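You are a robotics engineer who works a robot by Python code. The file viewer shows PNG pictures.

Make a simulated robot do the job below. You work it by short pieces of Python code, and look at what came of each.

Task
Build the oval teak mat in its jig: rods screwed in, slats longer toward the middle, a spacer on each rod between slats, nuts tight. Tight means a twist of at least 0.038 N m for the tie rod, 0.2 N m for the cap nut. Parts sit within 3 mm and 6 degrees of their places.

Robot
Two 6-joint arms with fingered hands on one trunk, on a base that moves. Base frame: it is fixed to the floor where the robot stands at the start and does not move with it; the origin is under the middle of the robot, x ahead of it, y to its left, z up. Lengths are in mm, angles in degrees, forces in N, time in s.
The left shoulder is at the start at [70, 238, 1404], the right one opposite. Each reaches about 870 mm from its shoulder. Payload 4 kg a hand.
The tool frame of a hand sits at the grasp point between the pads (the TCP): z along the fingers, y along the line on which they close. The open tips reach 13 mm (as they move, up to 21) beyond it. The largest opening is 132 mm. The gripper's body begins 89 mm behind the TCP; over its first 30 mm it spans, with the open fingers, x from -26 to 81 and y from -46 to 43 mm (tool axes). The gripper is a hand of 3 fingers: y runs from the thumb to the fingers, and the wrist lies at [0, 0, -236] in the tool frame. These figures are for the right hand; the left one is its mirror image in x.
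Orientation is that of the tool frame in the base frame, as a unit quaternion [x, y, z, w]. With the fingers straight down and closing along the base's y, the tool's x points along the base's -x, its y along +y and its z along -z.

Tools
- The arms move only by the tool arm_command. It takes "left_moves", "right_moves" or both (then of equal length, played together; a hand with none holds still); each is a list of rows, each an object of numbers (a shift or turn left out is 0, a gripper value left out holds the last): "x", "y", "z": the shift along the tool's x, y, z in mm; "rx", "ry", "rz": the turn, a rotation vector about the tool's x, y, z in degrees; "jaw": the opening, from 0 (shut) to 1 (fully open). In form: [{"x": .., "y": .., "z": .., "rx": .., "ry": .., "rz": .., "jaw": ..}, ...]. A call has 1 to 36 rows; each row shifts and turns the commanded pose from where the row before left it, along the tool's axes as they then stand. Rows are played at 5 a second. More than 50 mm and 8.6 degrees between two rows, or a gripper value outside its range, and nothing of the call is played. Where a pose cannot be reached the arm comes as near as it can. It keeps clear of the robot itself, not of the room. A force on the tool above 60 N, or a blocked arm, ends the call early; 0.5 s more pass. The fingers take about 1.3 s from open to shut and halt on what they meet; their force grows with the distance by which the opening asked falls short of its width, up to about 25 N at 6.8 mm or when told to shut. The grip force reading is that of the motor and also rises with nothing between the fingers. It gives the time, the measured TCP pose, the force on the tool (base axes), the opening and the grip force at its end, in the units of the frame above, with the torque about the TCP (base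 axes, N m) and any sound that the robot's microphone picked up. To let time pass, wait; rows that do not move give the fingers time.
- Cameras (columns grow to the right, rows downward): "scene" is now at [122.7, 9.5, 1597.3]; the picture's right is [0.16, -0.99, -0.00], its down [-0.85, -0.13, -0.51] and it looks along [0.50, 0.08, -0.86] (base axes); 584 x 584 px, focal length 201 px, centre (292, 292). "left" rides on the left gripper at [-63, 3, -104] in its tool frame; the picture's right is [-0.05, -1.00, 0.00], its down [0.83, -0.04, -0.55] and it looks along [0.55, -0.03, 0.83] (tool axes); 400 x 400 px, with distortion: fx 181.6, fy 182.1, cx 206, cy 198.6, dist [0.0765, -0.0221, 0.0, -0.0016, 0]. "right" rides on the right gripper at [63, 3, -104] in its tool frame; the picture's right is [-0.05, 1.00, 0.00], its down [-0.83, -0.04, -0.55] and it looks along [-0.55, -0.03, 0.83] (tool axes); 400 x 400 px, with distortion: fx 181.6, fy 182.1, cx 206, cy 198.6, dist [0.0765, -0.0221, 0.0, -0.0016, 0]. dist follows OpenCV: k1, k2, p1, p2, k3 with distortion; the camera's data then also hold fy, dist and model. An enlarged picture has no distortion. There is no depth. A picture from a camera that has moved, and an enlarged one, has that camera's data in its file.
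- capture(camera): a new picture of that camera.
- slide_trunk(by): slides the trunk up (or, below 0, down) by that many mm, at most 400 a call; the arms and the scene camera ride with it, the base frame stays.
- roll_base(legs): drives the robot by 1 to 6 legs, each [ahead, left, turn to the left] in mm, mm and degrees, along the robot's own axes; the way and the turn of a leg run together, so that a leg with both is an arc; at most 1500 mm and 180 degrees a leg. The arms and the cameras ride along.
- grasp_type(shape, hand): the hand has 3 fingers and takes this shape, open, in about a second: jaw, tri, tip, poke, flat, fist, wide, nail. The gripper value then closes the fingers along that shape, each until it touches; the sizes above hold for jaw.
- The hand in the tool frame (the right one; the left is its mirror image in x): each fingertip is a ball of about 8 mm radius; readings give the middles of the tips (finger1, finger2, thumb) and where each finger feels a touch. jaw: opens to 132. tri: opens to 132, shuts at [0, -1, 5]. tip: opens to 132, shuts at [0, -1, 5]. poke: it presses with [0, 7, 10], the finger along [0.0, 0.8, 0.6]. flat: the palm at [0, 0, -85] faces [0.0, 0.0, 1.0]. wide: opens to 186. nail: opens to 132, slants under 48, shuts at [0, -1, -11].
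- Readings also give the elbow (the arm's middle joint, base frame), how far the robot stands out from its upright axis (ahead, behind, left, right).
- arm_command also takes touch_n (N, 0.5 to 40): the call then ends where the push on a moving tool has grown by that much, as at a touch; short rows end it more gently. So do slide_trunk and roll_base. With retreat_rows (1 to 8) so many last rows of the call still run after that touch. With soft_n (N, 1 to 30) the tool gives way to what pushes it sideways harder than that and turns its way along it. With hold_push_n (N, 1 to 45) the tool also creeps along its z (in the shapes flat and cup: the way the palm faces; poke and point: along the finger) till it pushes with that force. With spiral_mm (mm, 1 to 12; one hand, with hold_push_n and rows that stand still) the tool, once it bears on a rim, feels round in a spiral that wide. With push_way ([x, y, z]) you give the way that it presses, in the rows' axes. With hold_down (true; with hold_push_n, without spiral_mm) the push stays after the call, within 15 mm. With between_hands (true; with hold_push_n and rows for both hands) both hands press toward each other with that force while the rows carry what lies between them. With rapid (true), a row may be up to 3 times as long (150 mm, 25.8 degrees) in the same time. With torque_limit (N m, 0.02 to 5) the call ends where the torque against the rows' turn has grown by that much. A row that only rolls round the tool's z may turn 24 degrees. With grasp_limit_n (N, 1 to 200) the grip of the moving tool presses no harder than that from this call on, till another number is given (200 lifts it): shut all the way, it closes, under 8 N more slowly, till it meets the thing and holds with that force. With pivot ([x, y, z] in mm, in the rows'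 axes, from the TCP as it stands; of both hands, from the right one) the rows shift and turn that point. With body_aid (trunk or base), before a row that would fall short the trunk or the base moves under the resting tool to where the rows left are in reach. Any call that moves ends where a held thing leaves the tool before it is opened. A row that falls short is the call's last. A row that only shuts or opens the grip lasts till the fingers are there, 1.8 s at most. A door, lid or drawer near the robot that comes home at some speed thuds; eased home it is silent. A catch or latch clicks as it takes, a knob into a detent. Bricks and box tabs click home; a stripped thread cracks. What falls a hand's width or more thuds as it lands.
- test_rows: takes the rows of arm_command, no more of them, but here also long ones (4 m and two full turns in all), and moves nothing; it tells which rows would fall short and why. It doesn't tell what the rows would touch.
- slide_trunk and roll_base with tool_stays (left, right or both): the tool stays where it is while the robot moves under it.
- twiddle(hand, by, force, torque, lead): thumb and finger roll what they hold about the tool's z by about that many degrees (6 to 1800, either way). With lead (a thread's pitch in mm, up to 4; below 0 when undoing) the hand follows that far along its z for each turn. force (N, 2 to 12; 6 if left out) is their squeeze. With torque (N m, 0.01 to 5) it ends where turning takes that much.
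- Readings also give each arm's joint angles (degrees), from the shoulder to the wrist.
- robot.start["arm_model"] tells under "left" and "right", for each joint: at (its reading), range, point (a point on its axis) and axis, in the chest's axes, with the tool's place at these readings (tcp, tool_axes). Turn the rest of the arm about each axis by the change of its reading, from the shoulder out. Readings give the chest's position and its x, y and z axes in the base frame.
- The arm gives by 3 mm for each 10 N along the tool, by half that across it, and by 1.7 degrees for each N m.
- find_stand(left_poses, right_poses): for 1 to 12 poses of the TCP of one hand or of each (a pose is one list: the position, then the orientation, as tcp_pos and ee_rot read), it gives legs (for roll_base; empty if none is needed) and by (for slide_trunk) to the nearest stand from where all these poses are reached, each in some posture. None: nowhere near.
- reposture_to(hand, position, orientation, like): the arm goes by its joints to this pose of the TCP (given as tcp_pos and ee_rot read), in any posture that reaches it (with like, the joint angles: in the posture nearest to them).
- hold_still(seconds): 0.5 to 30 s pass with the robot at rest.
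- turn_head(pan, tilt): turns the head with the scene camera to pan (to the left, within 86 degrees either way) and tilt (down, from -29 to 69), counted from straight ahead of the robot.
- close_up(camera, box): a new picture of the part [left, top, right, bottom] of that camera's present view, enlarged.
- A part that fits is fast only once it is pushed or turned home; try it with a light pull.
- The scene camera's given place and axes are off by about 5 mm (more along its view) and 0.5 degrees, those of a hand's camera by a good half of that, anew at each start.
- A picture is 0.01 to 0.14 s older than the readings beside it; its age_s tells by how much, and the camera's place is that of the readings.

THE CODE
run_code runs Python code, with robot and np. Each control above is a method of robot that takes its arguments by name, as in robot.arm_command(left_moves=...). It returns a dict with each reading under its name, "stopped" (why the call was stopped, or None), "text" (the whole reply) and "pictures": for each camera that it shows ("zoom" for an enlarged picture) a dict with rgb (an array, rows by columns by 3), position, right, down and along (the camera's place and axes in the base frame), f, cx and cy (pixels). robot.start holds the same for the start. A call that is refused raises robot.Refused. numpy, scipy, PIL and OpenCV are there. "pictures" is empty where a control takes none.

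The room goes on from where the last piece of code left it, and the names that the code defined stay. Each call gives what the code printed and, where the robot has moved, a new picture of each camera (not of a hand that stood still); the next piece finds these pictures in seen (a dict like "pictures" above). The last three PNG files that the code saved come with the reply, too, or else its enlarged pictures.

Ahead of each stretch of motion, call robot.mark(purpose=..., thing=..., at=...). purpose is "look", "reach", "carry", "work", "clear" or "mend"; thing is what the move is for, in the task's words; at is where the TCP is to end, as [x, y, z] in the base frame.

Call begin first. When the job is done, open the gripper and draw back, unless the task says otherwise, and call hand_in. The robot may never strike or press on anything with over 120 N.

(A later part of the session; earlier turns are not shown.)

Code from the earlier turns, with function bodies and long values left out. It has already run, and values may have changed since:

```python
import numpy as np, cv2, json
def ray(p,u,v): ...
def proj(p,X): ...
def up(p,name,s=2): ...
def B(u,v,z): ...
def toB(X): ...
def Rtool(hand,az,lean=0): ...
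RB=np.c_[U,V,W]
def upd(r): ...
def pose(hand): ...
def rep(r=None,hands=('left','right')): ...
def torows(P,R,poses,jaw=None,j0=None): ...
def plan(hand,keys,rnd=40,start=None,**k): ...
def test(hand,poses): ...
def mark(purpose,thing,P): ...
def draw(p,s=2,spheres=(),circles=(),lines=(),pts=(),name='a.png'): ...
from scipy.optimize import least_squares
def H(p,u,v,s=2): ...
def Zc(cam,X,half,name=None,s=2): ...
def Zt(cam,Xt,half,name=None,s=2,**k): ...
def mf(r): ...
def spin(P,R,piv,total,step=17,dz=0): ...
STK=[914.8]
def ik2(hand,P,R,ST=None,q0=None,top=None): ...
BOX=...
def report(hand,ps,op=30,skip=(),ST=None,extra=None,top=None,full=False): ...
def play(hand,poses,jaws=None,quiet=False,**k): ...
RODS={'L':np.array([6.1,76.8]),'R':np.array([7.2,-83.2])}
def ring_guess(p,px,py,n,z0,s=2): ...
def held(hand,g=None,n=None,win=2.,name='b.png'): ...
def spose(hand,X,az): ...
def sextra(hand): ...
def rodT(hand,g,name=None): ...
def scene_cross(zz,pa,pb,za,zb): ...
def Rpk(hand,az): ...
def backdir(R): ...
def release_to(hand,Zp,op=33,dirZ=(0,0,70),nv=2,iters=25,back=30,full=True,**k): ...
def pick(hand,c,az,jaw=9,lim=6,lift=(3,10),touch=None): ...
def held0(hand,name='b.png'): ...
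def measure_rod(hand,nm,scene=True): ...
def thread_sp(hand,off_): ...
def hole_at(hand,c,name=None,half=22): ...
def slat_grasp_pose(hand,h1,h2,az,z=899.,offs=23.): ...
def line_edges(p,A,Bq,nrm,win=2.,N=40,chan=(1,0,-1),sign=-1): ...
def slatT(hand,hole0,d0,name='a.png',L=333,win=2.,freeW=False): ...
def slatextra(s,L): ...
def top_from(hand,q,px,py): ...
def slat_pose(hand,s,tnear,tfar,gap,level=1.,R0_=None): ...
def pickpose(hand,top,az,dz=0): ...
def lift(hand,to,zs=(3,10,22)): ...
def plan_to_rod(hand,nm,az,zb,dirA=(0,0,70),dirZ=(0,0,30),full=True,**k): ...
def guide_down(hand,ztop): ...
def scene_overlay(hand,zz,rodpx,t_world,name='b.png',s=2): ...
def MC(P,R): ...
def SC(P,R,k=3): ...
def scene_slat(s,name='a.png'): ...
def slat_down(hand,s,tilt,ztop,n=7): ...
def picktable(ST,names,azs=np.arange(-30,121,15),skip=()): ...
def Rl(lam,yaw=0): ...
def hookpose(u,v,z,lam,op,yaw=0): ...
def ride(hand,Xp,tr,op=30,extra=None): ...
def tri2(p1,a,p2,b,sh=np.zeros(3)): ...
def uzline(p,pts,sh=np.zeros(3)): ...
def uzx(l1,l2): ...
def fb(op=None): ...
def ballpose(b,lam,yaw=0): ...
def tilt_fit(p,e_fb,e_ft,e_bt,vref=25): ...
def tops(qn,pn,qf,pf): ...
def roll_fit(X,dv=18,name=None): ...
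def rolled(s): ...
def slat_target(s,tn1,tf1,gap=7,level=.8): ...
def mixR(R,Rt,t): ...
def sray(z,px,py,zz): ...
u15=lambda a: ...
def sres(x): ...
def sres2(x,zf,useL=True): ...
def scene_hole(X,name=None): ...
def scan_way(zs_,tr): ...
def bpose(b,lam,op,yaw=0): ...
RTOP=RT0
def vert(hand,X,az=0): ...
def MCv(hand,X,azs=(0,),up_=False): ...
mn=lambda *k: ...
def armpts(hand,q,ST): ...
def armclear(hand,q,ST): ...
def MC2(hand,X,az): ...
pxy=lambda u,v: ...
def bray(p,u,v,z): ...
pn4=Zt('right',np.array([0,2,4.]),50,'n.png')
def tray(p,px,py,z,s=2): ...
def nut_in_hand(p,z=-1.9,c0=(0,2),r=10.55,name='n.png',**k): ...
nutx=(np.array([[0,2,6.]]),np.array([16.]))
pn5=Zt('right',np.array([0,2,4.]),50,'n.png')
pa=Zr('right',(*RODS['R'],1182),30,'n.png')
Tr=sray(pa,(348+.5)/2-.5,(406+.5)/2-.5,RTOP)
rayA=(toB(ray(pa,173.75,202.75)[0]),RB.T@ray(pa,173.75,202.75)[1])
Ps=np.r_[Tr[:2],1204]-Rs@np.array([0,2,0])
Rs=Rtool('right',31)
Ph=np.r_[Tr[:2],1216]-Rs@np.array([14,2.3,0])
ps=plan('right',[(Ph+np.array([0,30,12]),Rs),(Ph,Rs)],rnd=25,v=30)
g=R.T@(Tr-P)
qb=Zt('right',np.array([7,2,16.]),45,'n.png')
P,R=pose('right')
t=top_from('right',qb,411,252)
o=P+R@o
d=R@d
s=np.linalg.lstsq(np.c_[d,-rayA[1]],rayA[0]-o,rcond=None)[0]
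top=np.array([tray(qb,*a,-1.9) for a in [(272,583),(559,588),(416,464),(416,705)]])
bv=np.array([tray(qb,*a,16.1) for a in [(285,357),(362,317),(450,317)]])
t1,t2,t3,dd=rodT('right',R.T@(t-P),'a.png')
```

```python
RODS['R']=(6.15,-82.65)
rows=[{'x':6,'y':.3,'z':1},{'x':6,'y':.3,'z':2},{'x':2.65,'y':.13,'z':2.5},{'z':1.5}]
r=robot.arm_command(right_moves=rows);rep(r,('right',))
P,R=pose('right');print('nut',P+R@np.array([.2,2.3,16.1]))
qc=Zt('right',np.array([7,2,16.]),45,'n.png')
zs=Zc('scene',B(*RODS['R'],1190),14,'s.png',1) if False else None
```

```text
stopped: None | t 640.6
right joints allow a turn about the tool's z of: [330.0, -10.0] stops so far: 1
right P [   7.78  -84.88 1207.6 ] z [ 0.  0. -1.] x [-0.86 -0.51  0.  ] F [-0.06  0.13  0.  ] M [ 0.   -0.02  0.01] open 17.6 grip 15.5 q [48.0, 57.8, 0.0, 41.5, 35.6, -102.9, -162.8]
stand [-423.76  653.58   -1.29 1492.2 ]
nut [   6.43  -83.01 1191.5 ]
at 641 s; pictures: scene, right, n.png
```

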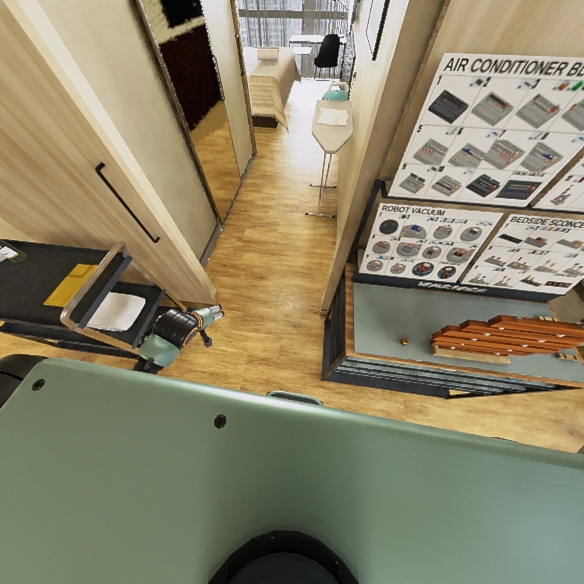

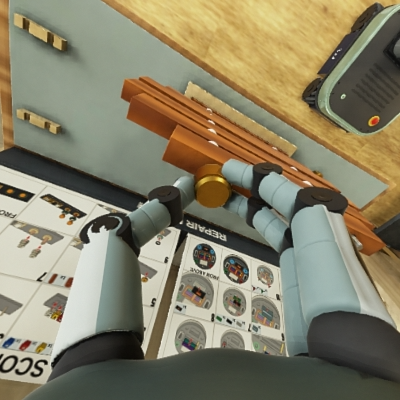

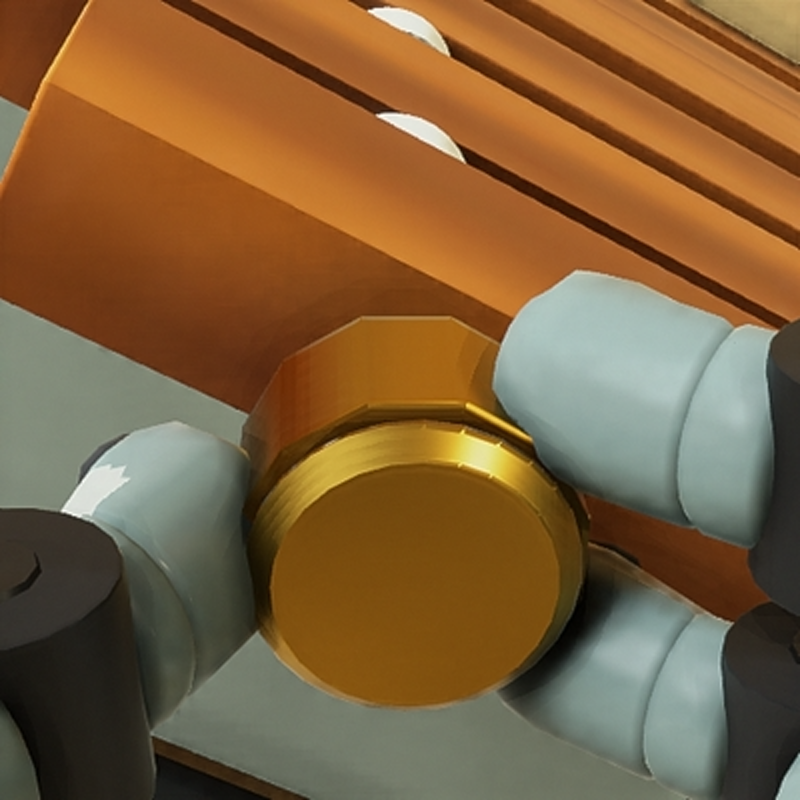

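```python
rows=[{'z':1.5}]*12
r=robot.arm_command(right_moves=rows,touch_n=2.5);rep(r,('right',))
P,R=pose('right');print('nut',P+R@np.array([.2,2.3,16.1]),r['right_fingertips'],r.get('right_touch'))
qc=Zt('right',np.array([7,2,16.]),45,'n.png')
```

```text
stopped: stopped in row 12 (right hand): the force on the tool changed by as much as was asked; the commanded pose now lies on the row's line, as far along as the tool got | t 643.6
right joints allow a turn about the tool's z of: [330.0, -10.0] stops so far: 1 stopped in row 12 (right hand): the force on the tool changed by as much as was asked; the commanded pose now lies on the row's line, as far along as the tool got
right P [   7.11  -83.33 1195.4 ] z [-0.  0. -1.] x [-0.86 -0.51  0.  ] F [-0.24 -0.33  0.7 ] M [ 0.05 -0.02  0.  ] open 17.5 grip 17.4 q [46.7, 57.4, 0.0, 40.7, 36.1, -101.2, -162.8]
stand [-423.76  653.58   -1.29 1492.1 ]
nut [   5.73  -81.42 1179.31] [[12.5, 15.5, 3.5], [-12.0, 14.6, 5.8], [0.4, -17.1, 3.5]] [[6.9, 11.7, 4.3], [-7.9, 10.3, 4.9], [0.3, -11.0, 4.8]]
at 644 s; pictures: scene, right, n.png
```

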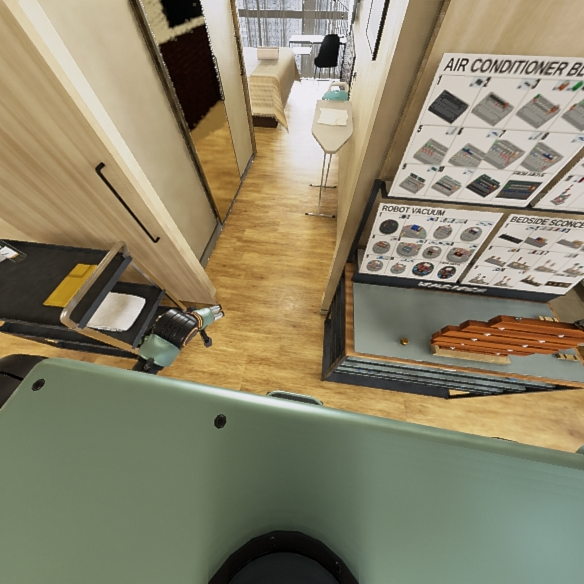

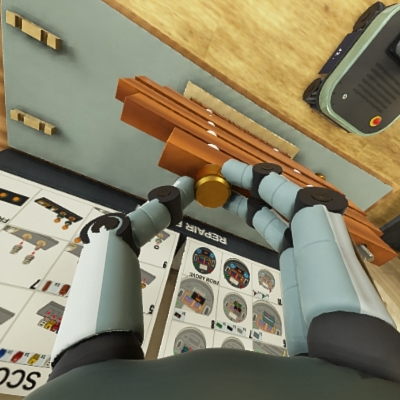

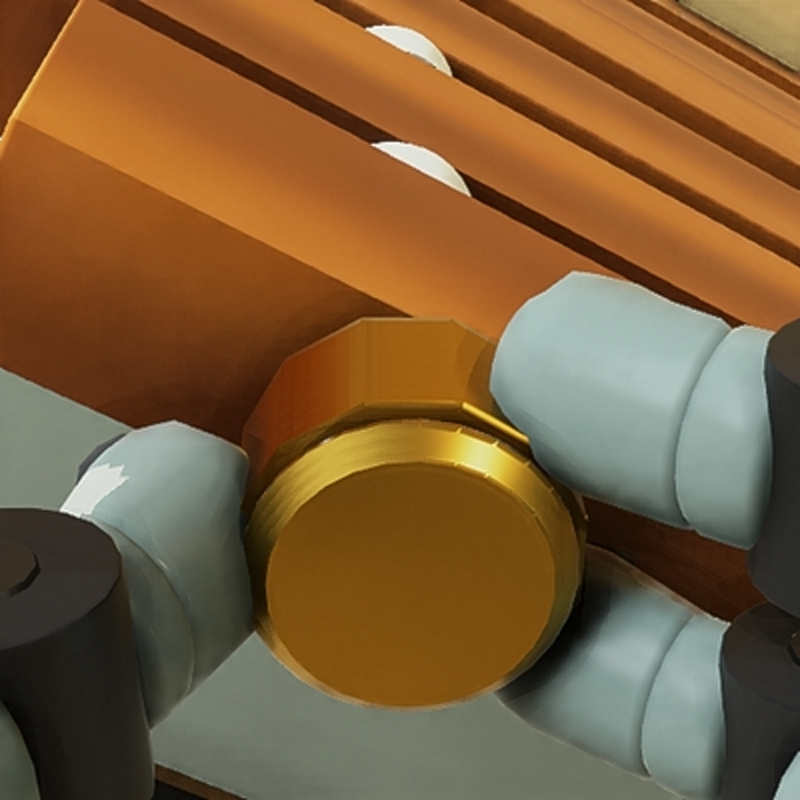

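```python
PIV=np.array([0.1,1.6,0.])
mark('work','cap nut',(*RODS['R'],1190))
P,R=pose('right')
rows=torows(P,R,spin(P,R,PIV,326))
r=robot.arm_command(right_moves=rows,hold_push_n=3,torque_limit=.15);rep(r,('right',))
P,R=pose('right');print('nut',P+R@np.array([.1,1.6,16.1]),r['right_fingertips'],r.get('right_touch'))
qc=Zt('right',np.array([7,2,16.]),45,'n.png')
```

```text
stopped: None | t 648.3
right joints allow a turn about the tool's z of: [10.0, -330.0] stops so far: 1
right P [   7.26  -82.95 1191.7 ] z [-0. -0. -1.] x [-0.43 -0.9   0.  ] F [0.46 0.35 1.8 ] M [0.05 0.02 0.04] open 17.8 grip 15.8 q [46.4, 57.3, 0.0, 40.9, 36.3, -101.1, 163.6]
stand [-423.76  653.58   -1.29 1492.2 ]
nut [   5.74  -82.37 1175.6 ] [[12.5, 15.5, 3.5], [-12.0, 14.6, 5.8], [0.4, -17.1, 3.5]] [[8.4, 12.4, 3.4], [-7.7, 9.7, 5.1], [0.4, -11.5, 4.0]]
at 648 s; pictures: scene, right, n.png
```

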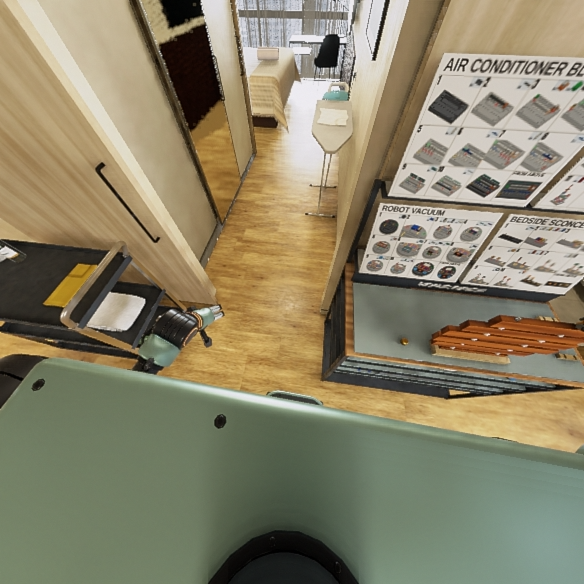

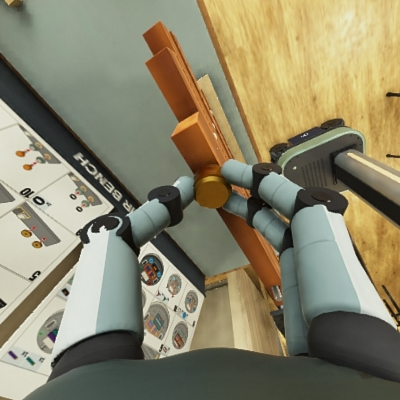

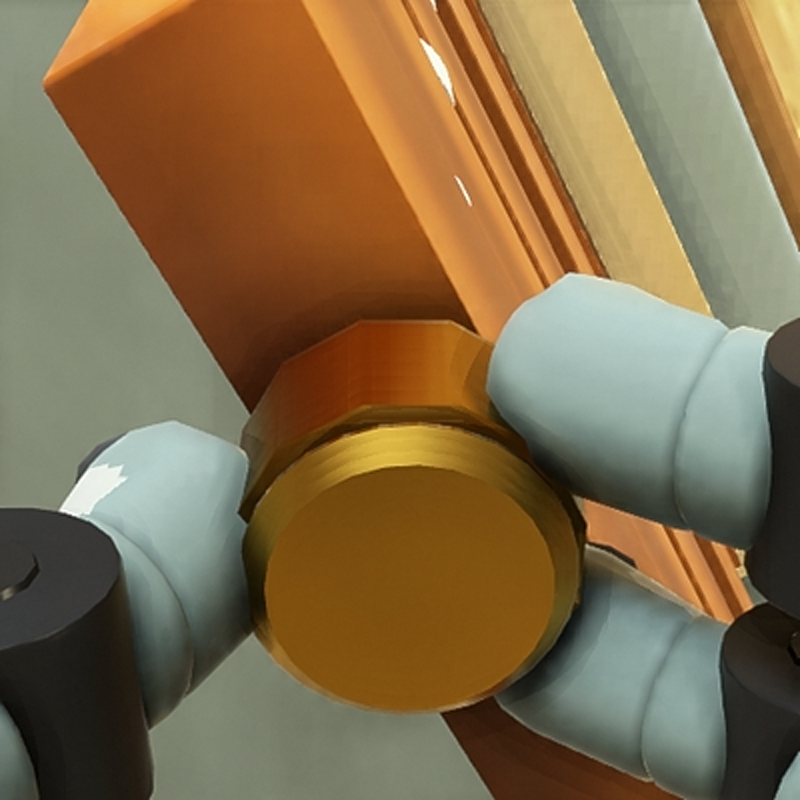

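```python
P,R=pose('right')
rows=[{'jaw':36/132,'z':-.8}]+torows(P,R,spin(P,R,PIV,-330))
r=robot.arm_command(right_moves=rows);rep(r,('right',))
qc=Zt('right',np.array([7,2,16.]),45,'n.png')
```

```text
stopped: None | t 654.1
right joints allow a turn about the tool's z of: [340.0, 0.0] stops so far: 1
right P [   7.18  -83.14 1192.7 ] z [ 0. -0. -1.] x [-0.82 -0.57  0.  ] F [-0.58 -0.09  0.6 ] M [0.   0.03 0.02] open 36.1 grip 0.0 q [46.6, 57.3, 0.0, 40.6, 36.0, -101.0, -166.9]
stand [-423.76  653.58   -1.29 1492.2 ]
at 654 s; pictures: scene, right, n.png
```

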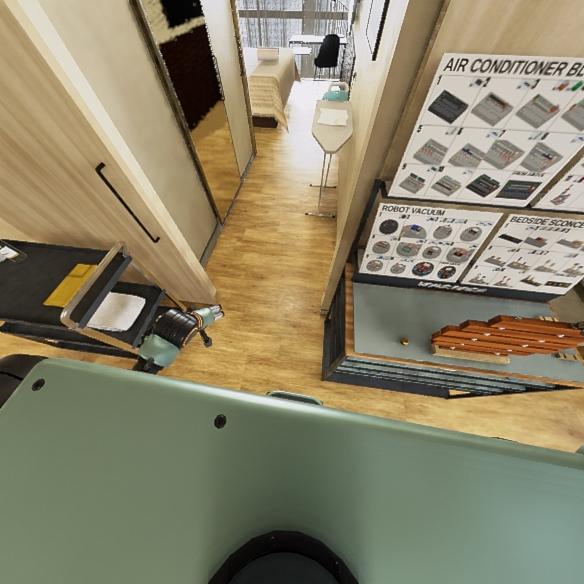

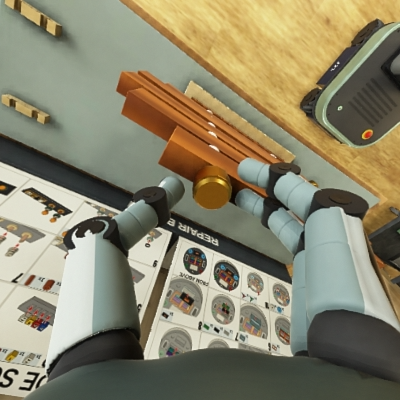

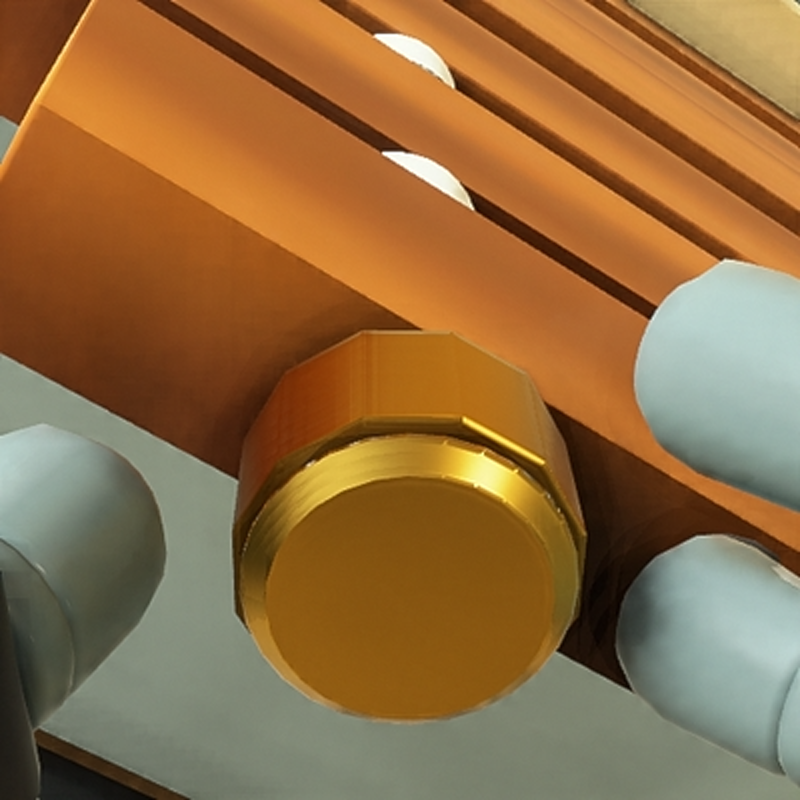

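```python
def nut_top(q,pts,r=10.5):
    """flat top's centre in the tool frame from its left, right, upper, lower edge points; height by its size"""
    for z in (-2,):
        T=np.array([tray(q,*a,z) for a in pts]);d=(np.linalg.norm(T[0]-T[1])+np.linalg.norm(T[2]-T[3]))/4
    o=q['position'];c=np.r_[(T[2,0]+T[3,0])/2,(T[0,1]+T[1,1])/2,z];return o+(c-o)*r/d,c,d
pts=[(266,595),(553,600),(410,477),(410,718)]
print(nut_top(qc,pts));print([tray(qc,*a,-.9).round(2) for a in pts])
print(nut_top(qb,[(272,583),(559,588),(416,464),(416,705)]))
print([tray(qc,*a,17.1).round(2) for a in [(287,369),(365,330),(452,332),(525,373)]])
```

```text
(array([-1.03,  1.73, -2.48]), array([-1.34,  1.73, -2.  ]), np.float64(10.55070333281277))
[array([-0.82, -8.91, -0.9 ]), array([-2.24, 12.38, -0.9 ]), array([ 8.61,  2.05, -0.9 ]), array([-12.71,   1.45,  -0.9 ])]
(array([-0.41,  2.2 , -1.71]), array([-0.22,  2.2 , -2.  ]), np.float64(10.470123920682706))
[array([ 9.08, -7.31, 17.1 ]), array([12.13, -0.92, 17.1 ]), array([11.64,  5.93, 17.1 ]), array([ 7.85, 11.73, 17.1 ])]
at 654 s; pictures: none, as the robot has not moved
```

```python
r=robot.arm_command(right_moves=[{'x':-1.2,'y':-.2,'z':.8,'jaw':30/132},{'jaw':0}],grasp_limit_n=22);upd(r);print(r['right_grasp_force'],r.get('right_touch'),r['right_fingertips'])
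if r['right_grasp_force']<13 or any(t is None for t in r.get('right_touch',[None])):
    r=robot.arm_command(right_moves=[{'jaw':0}],grasp_limit_n=23);upd(r);print(r['right_grasp_force'],r.get('right_touch'),r['right_fingertips'])
rep(r,('right',))
P,R=pose('right')
rows=torows(P,R,spin(P,R,PIV,330,step=12))
r=robot.arm_command(right_moves=rows,hold_push_n=2,torque_limit=.1);rep(r,('right',))
P,R=pose('right');print('nut',P+R@np.array([.1,1.6,16.1]),r['right_fingertips'],r.get('right_touch'))
qc=Zt('right',np.array([7,2,16.]),45,'n.png')
```

```text
16.3 [[7.5, 10.5, 4.9], [-6.8, 13.0, 4.8], [-0.6, -10.1, 3.7]] [[12.3, 16.2, 5.7], [-11.7, 17.0, 5.1], [0.9, -17.8, 3.9]]
stopped: None | t 655.8
right joints allow a turn about the tool's z of: [340.0, 0.0] stops so far: 1
right P [   7.28  -84.25 1192.1 ] z [-0.  0. -1.] x [-0.82 -0.57 -0.  ] F [ 0.19 -1.15 -0.6 ] M [-0.   -0.01 -0.03] open 18.5 grip 16.3 q [46.9, 57.1, 0.0, 40.3, 35.7, -100.9, -166.8]
stand [-423.79  653.49   -1.29 1492.2 ]
stopped: None | t 662.0
right joints allow a turn about the tool's z of: [10.0, -330.0] stops so far: 1
right P [   8.02  -84.01 1189.8 ] z [-0.  0. -1.] x [-0.43 -0.9  -0.  ] F [ 0.64 -3.27  2.9 ] M [ 0.03 -0.    0.06] open 18.1 grip 21.9 q [46.6, 57.0, 0.0, 40.4, 35.9, -100.8, 163.3]
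stand [-423.79  653.49   -1.29 1492.2 ]
nut [   6.52  -83.39 1173.7 ] [[12.0, 14.9, 4.9], [-12.1, 15.9, 4.5], [0.0, -16.3, 2.5]] [[8.2, 12.7, 5.2], [-7.2, 13.3, 5.1], [-0.9, -10.6, 3.6]]
at 662 s; pictures: scene, right, n.png
```

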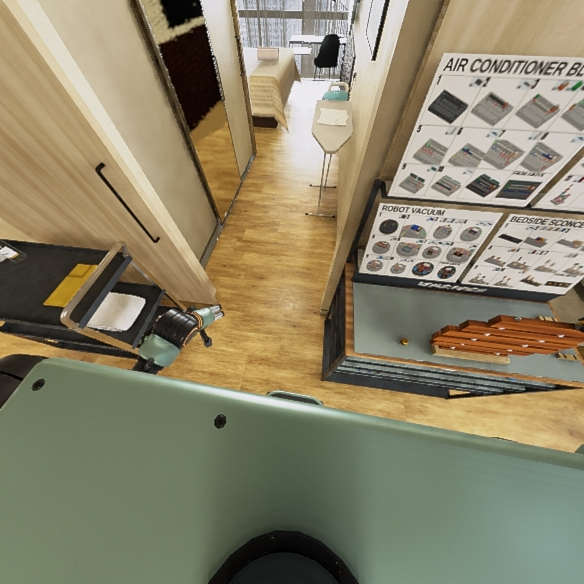

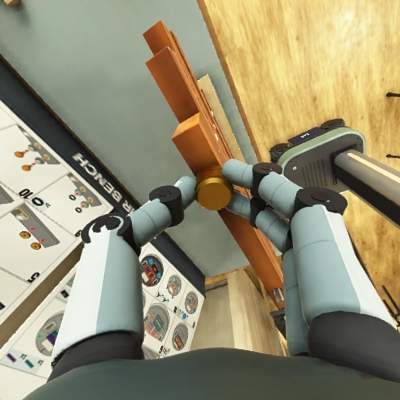

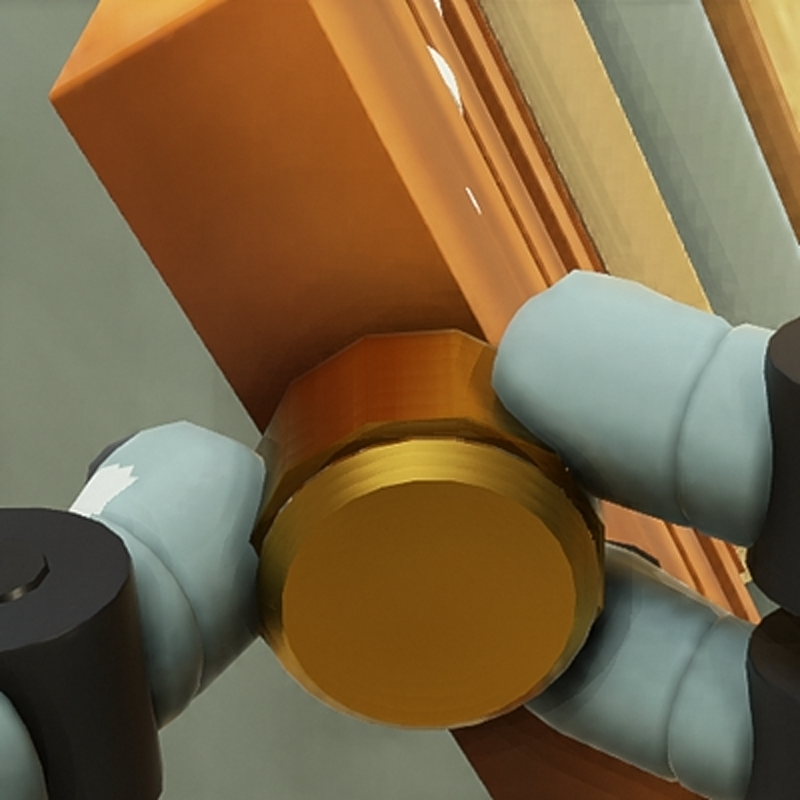

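```python
P,R=pose('right')
rows=[{'jaw':35/132,'z':-1.0}]+torows(P,R,spin(P,R,PIV,-330))
r=robot.arm_command(right_moves=rows);rep(r,('right',))
qc=Zt('right',np.array([7,2,16.]),45,'n.png')
```

```text
stopped: None | t 667.7
right joints allow a turn about the tool's z of: [340.0, 0.0] stops so far: 1
right P [   7.78  -84.35 1190.3 ] z [-0.  0. -1.] x [-0.82 -0.57 -0.  ] F [ 0.43  0.26 -0.5 ] M [-0.03  0.02 -0.01] open 36.3 grip 0.1 q [46.8, 57.1, 0.0, 40.2, 35.9, -100.6, -167.1]
stand [-423.76  653.58   -1.29 1490.5 ]
at 668 s; pictures: scene, right, n.png
```

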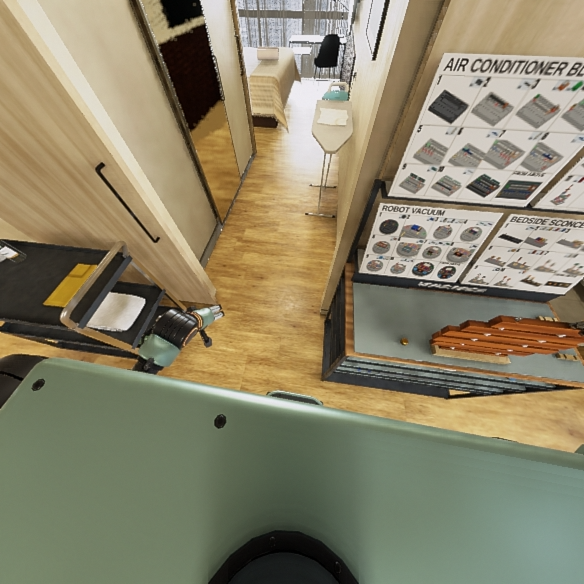

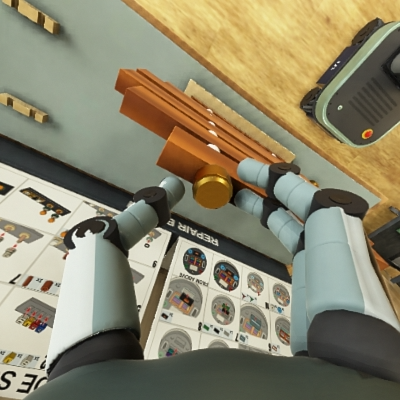

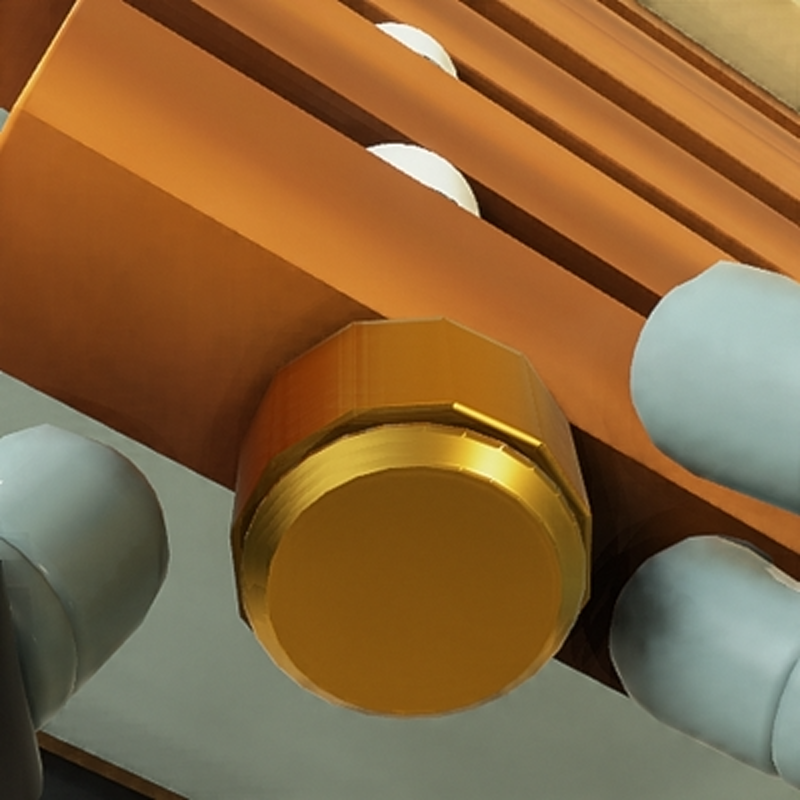

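```python
from scipy.ndimage import map_coordinates,gaussian_filter
def topfit(q,c0,z0=-2,r0=10.5,name=None,win=.6):
    """flat top of the nut: unsigned colour edge near the guess; returns centre for radius r0"""
    im=np.log(gaussian_filter(q['rgb'].astype(float),(1,1,0))+20);c=np.r_[c0,z0];r=r0;o=q['position']
    t=np.linspace(0,2*np.pi,120,endpoint=False);D=np.c_[np.cos(t),np.sin(t),0*t]
    for w in (win,win*.6,win*.4):
        s=np.linspace(-w,w,41);X=c+D[:,None]*(r+s)[None,:,None];px=proj(q,X.reshape(-1,3))
        I=np.stack([map_coordinates(im[...,k],[px[:,1],px[:,0]],order=1) for k in range(3)],-1).reshape(120,41,3)
        g=np.linalg.norm(np.gradient(I,axis=1),axis=2);j=g[:,2:-2].argmax(1)+2;wt=g[np.arange(120),j];wt=np.sqrt(np.minimum(wt/np.median(wt),1.5));E=X[np.arange(120),j]
        f=least_squares(lambda x:(np.hypot(E[:,0]-x[0],E[:,1]-x[1])-x[2])*wt,[c[0],c[1],r],loss='cauchy',f_scale=.04);c=np.r_[f.x[:2],z0];r=f.x[2]
    if name: draw(q,2,circles=[(c,np.array([0,0,1.]),r)],name=name)
    return (o+(c-o)*r0/r).round(2),round(r,3),round(float(np.median(np.abs(f.fun))),3)
print('mat',topfit(pn4,(0,2.3)),'lift',topfit(pn5,(0,2.6)),'hover',topfit(qb,(-.2,2.2)))
print(nut_top(qc,[(268,590),(561,595),(415,468),(415,712)]))
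c=nut_top(qc,[(268,590),(561,595),(415,468),(415,712)])[1]
print(topfit(qc,c[:2],name='n.png'))
print(BOX['C1'])
```

```text
mat (array([ 0.71,  2.16, -2.99]), np.float64(10.604), 0.055) lift (array([ 0.64,  2.56, -3.03]), np.float64(10.608), 0.066) hover (array([ 0.22,  2.07, -2.61]), np.float64(10.564), 0.078)
(array([ 0.4 ,  2.09, -3.73]), array([-0.71,  2.11, -2.  ]), np.float64(10.68382564684264))
(array([ 1.02,  2.02, -4.72]), np.float64(10.792), 0.043)
(6.5, -3, 0.4, 120, 10, 1133, 1173.3)
at 668 s; pictures: n.png
```

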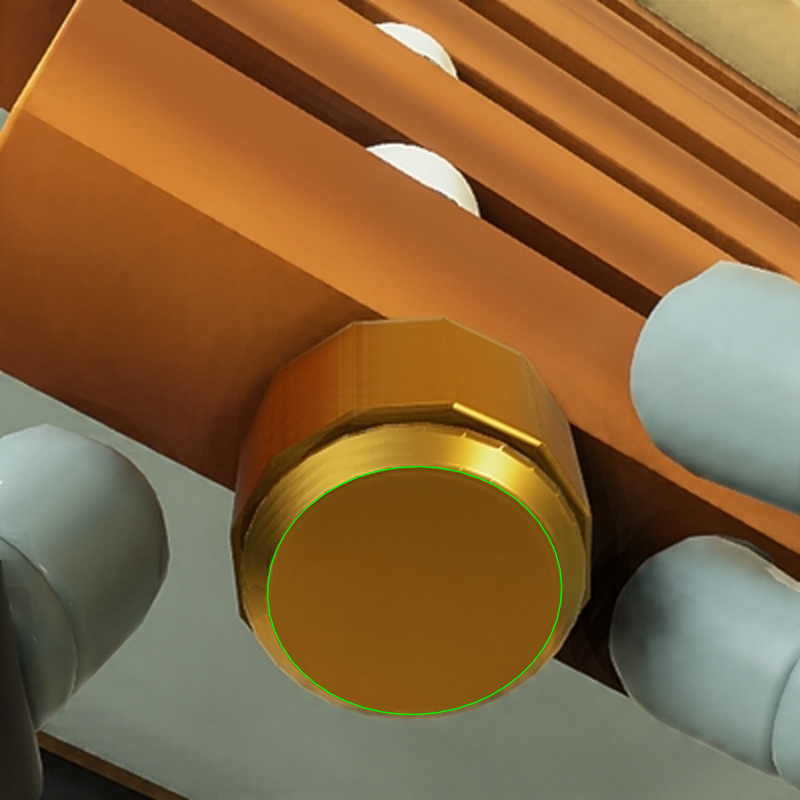

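```python
def grip_nut(dx=0,dy=0,dz=0,lim=20):
    r=robot.arm_command(right_moves=[{'x':dx,'y':dy,'z':dz,'jaw':30/132},{'jaw':0}],grasp_limit_n=lim);upd(r);print(r['right_grasp_force'],r.get('right_touch'),r['right_fingertips'])
    if r['right_grasp_force']<.55*lim or any(t is None for t in (r.get('right_touch') or [None])):
        r=robot.arm_command(right_moves=[{'jaw':0}],grasp_limit_n=lim+1);upd(r);print(r['right_grasp_force'],r.get('right_touch'),r['right_fingertips'])
    print('F',RB.T@np.array(r['right_force']))
    return r
def nut_stroke(total=330,step=15,tq=.1,lead=1.25):
    P,R=pose('right');rows=torows(P,R,spin(P,R,PIV,total,step=step,dz=lead*total/360))
    r=robot.arm_command(right_moves=rows,torque_limit=tq);rep(r,('right',));print(r['right_fingertips'],r.get('right_touch'));return r
def nut_back(total=-330,dz=0):
    P,R=pose('right');rows=[{'jaw':35/132,'z':dz}]+torows(P,R,spin(P,R,PIV,total))
    r=robot.arm_command(right_moves=rows);rep(r,('right',));return r
def nut_look(c0=(-.3,2.1),name='n.png'):
    q=Zt('right',np.array([7,2,16.]),45);best=None
    for dx in (-1.5,-.75,0,.75,1.5):
        for dy in (-.8,0,.8):
            f=topfit(q,(c0[0]+dx,c0[1]+dy),r0=10.6)
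            if 10.2<f[1]<11.1 and (best is None or f[2]<best[0][2]): best=(f,(c0[0]+dx,c0[1]+dy))
    f=topfit(q,best[1],r0=10.6,name=name);P,R=pose('right');print('top',f,'nut bottom',P+R@(f[0]+np.array([0,0,18.1])));return q,f[0]
grip_nut(0,0,-1)
r=nut_stroke()
qd,c=nut_look()
```

```text
14.2 [[8.8, 11.6, 3.8], [-6.2, 12.1, 3.4], [3.1, -10.8, 1.8]] [[12.0, 18.0, 4.5], [-11.3, 15.1, 3.4], [-0.4, -16.5, 1.9]]
F [-0.7  -0.69  1.4 ]
stopped: None | t 674.2
right joints allow a turn about the tool's z of: [0.0, -330.0] stops so far: 1
right P [   6.21  -80.71 1190.7 ] z [-0.  0. -1.] x [-0.42 -0.91  0.  ] F [-0.38  2.3   2.9 ] M [-0.02  0.04 -0.02] open 20.0 grip 20.1 q [46.5, 57.0, 0.0, 40.5, 36.0, -100.8, 163.3]
stand [-423.79  653.49   -1.29 1491.9 ]
[[12.0, 17.9, 5.0], [-12.0, 12.9, 3.9], [0.4, -16.3, 2.4]] [[8.8, 13.6, 4.4], [-6.3, 10.8, 4.2], [2.1, -10.5, 3.6]]
top (array([ 3.24,  3.33, -3.8 ]), np.float64(10.793), 0.06) nut bottom [   1.78  -82.21 1176.41]
at 674 s; pictures: scene, right, n.png
```

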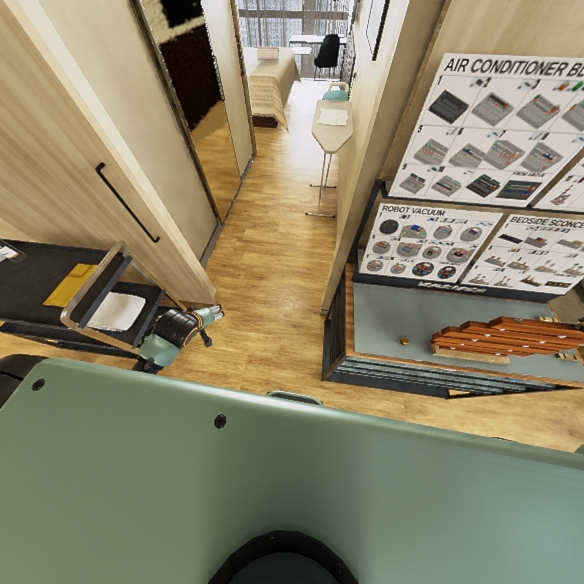

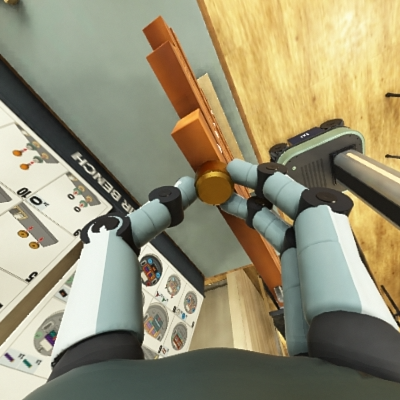

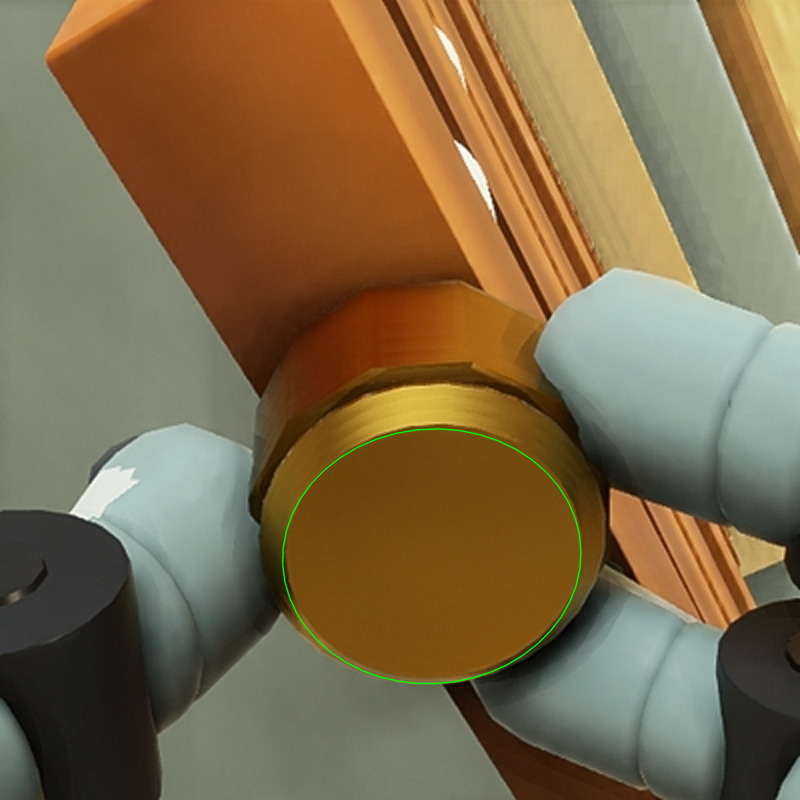

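```python
p=robot.capture(camera='scene')['pictures']['scene'];print(proj(p,B(*RODS['R'],1180)),proj(p,B(*RODS['L'],1180)))
z=robot.close_up(camera='scene',box=[524,285,584,345])['pictures']['zoom'];up(z,'s.png',2)
z=robot.close_up(camera='scene',box=[415,260,584,429])['pictures']['zoom'];up(z,'t.png',2)
q=Zt('right',np.array([10,2,16.]),30,'n.png')
```

```text
[582.36 322.06] [518.7  314.52]
at 674 s; pictures: s.png, t.png, n.png
```

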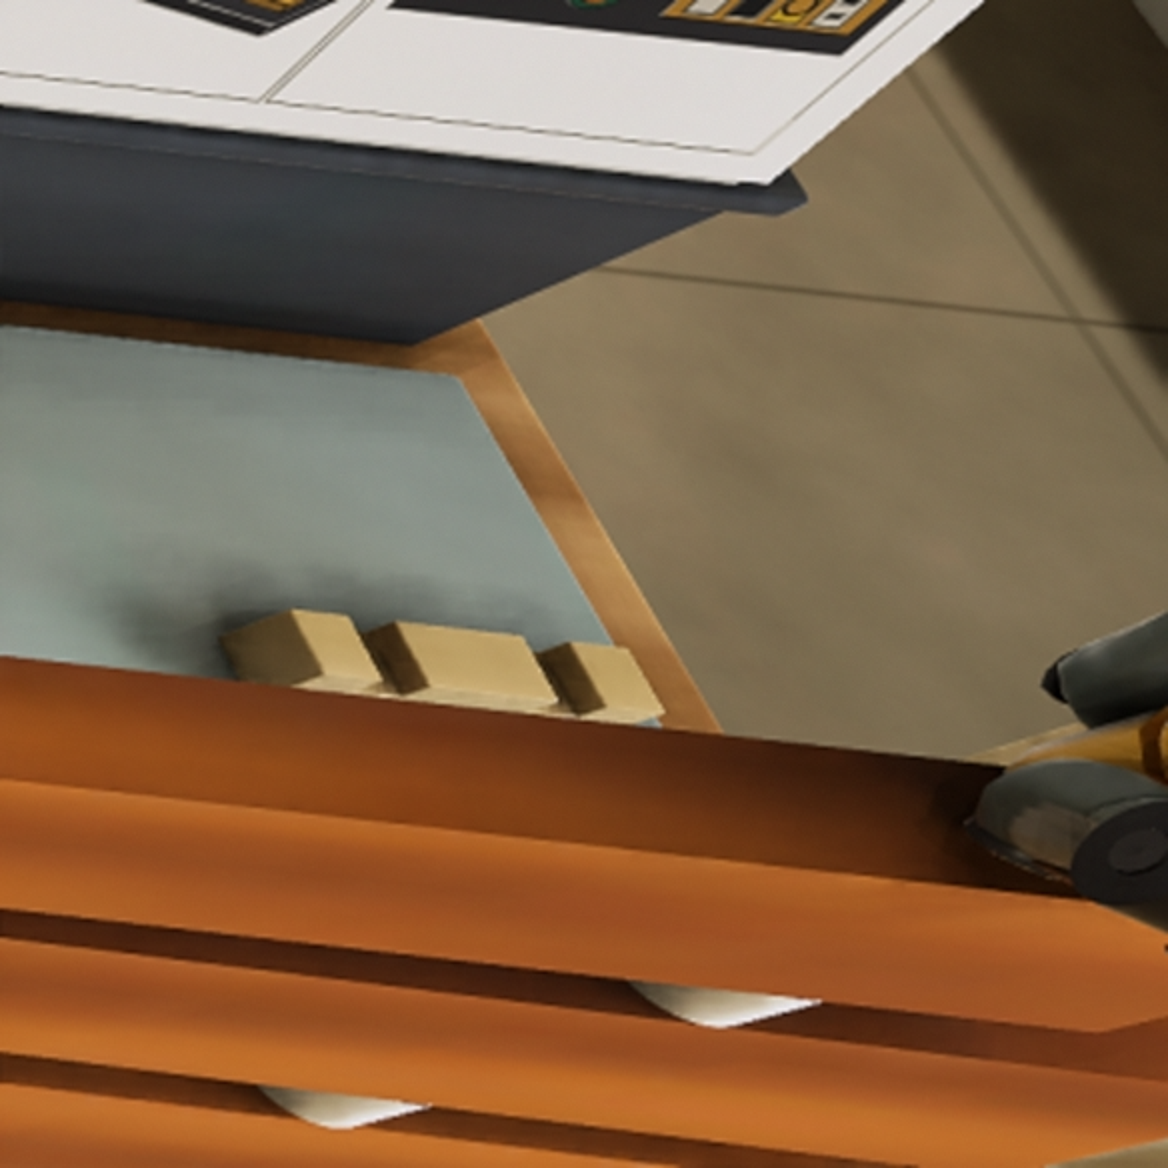

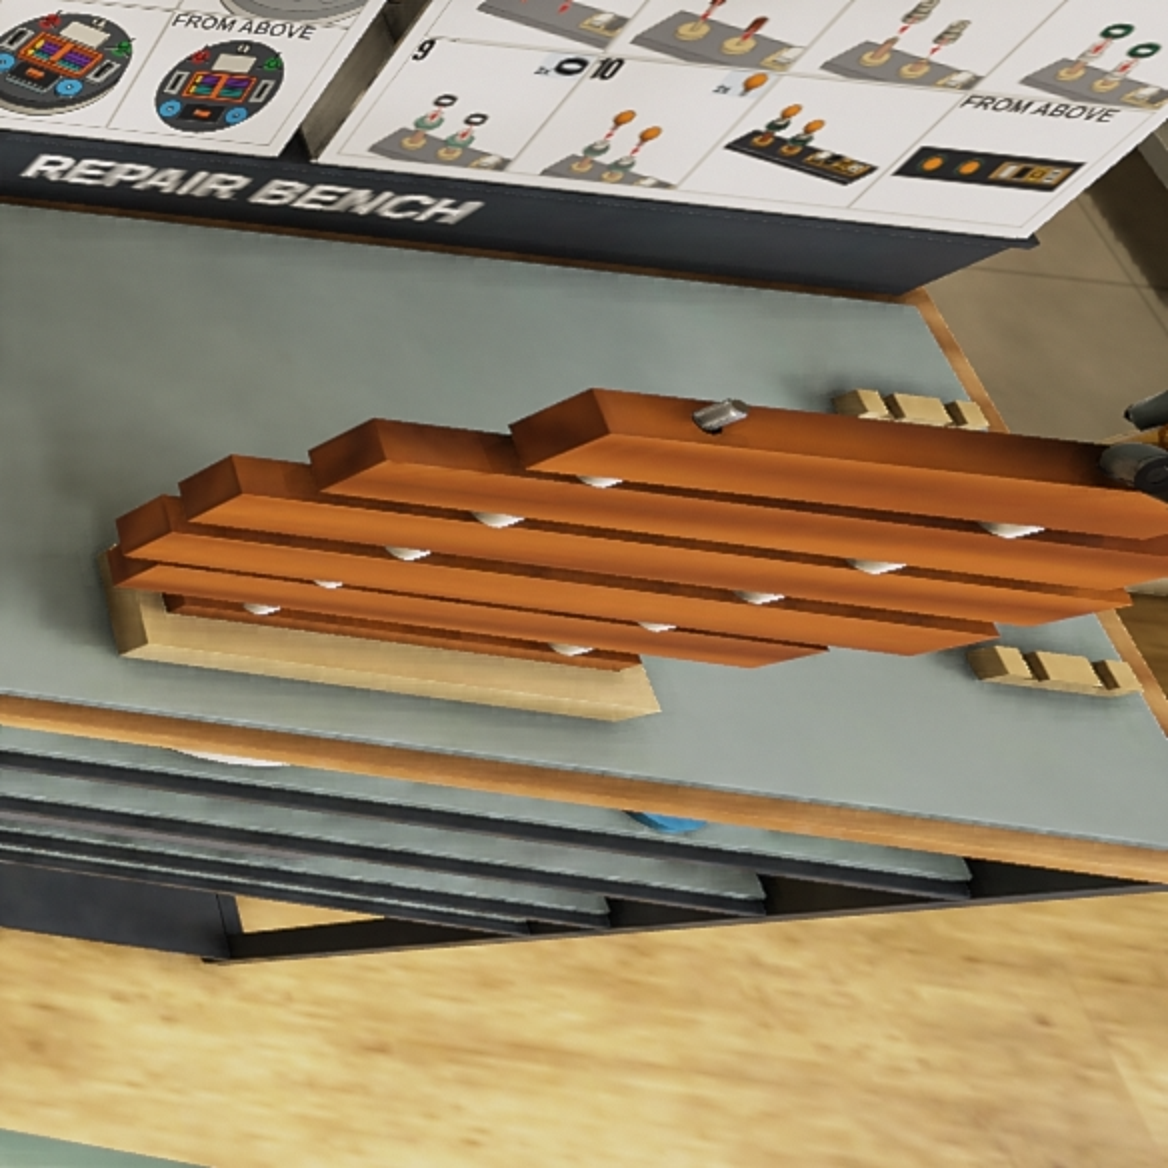

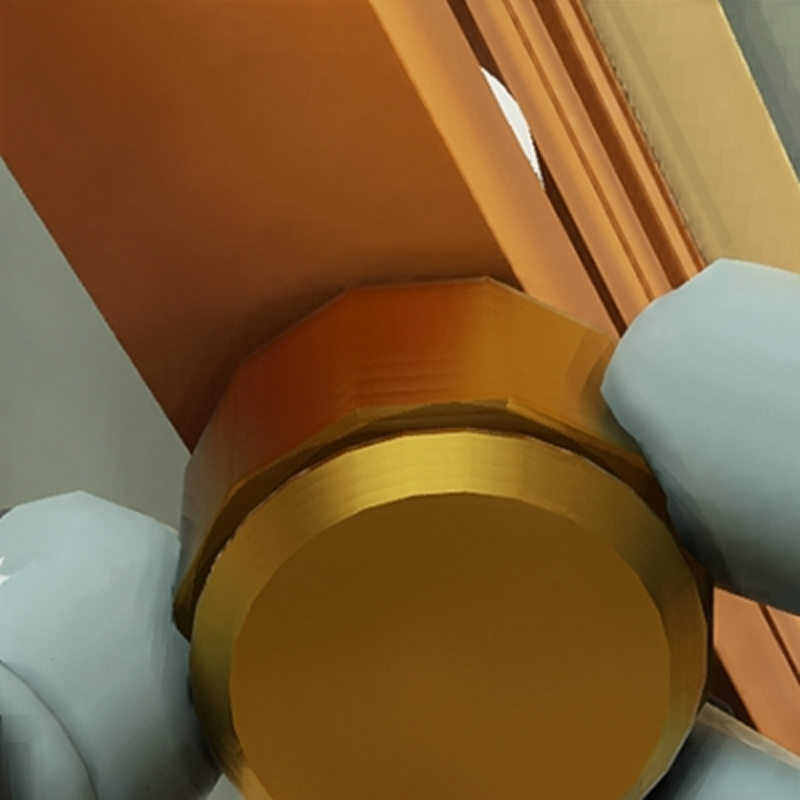

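```python
r=nut_back(-327)
qd,c=nut_look()
```

```text
stopped: None | t 679.9
right joints allow a turn about the tool's z of: [330.0, 0.0] stops so far: 1
right P [   6.28  -84.61 1190.3 ] z [-0.  0. -1.] x [-0.85 -0.53  0.  ] F [-0.02 -0.32  2.5 ] M [0.08 0.02 0.01] open 33.7 grip 0.0 q [46.7, 57.1, 0.0, 40.2, 35.8, -100.6, -164.0]
stand [-424.02  653.47   -1.29 1490.4 ]
top (array([ 1.24,  1.58, -2.29]), np.float64(10.631), 0.097) nut bottom [   4.32  -83.89 1174.5 ]
at 680 s; pictures: scene, right, n.png
```

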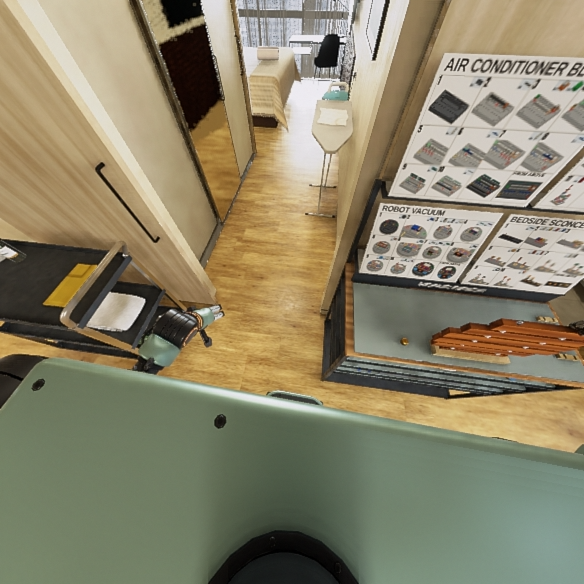

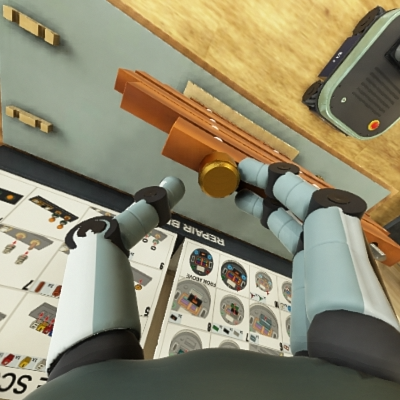

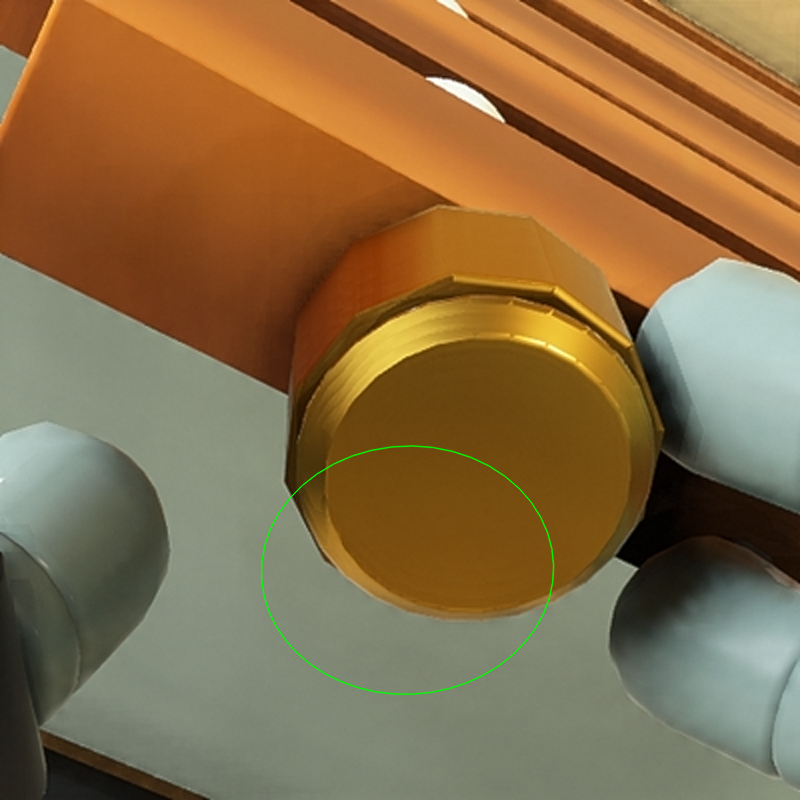

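```python
print(r['right_fingertips'],r.get('right_touch'))
c=nut_top(qd,[(328,478),(631,470),(482,337),(478,608)]);print(c)
f=topfit(qd,c[1][:2],r0=10.6,name='n.png');P,R=pose('right');print(f,P+R@(f[0]+np.array([0,0,18.1])))
z2=robot.close_up(camera='scene',box=[415,260,584,429])['pictures']['zoom'];up(z2,'t.png',2)
z3=robot.close_up(camera='scene',box=[420,315,480,375])['pictures']['zoom'];up(z3,'s.png',2)
```

```text
[[12.4, 26.9, 5.6], [-12.8, 23.7, 5.2], [-0.1, -27.9, 4.1]] [[7.4, 25.4, 12.9], [-12.4, 23.4, 14.3], None]
(array([ 9.66,  6.79, -3.62]), array([ 8.77,  6.89, -2.  ]), np.float64(10.671908780716501))
(array([ 9.5 ,  6.67, -3.73]), np.float64(10.786), 0.064) [  -5.37  -83.92 1175.98]
at 680 s; pictures: n.png, t.png, s.png
```

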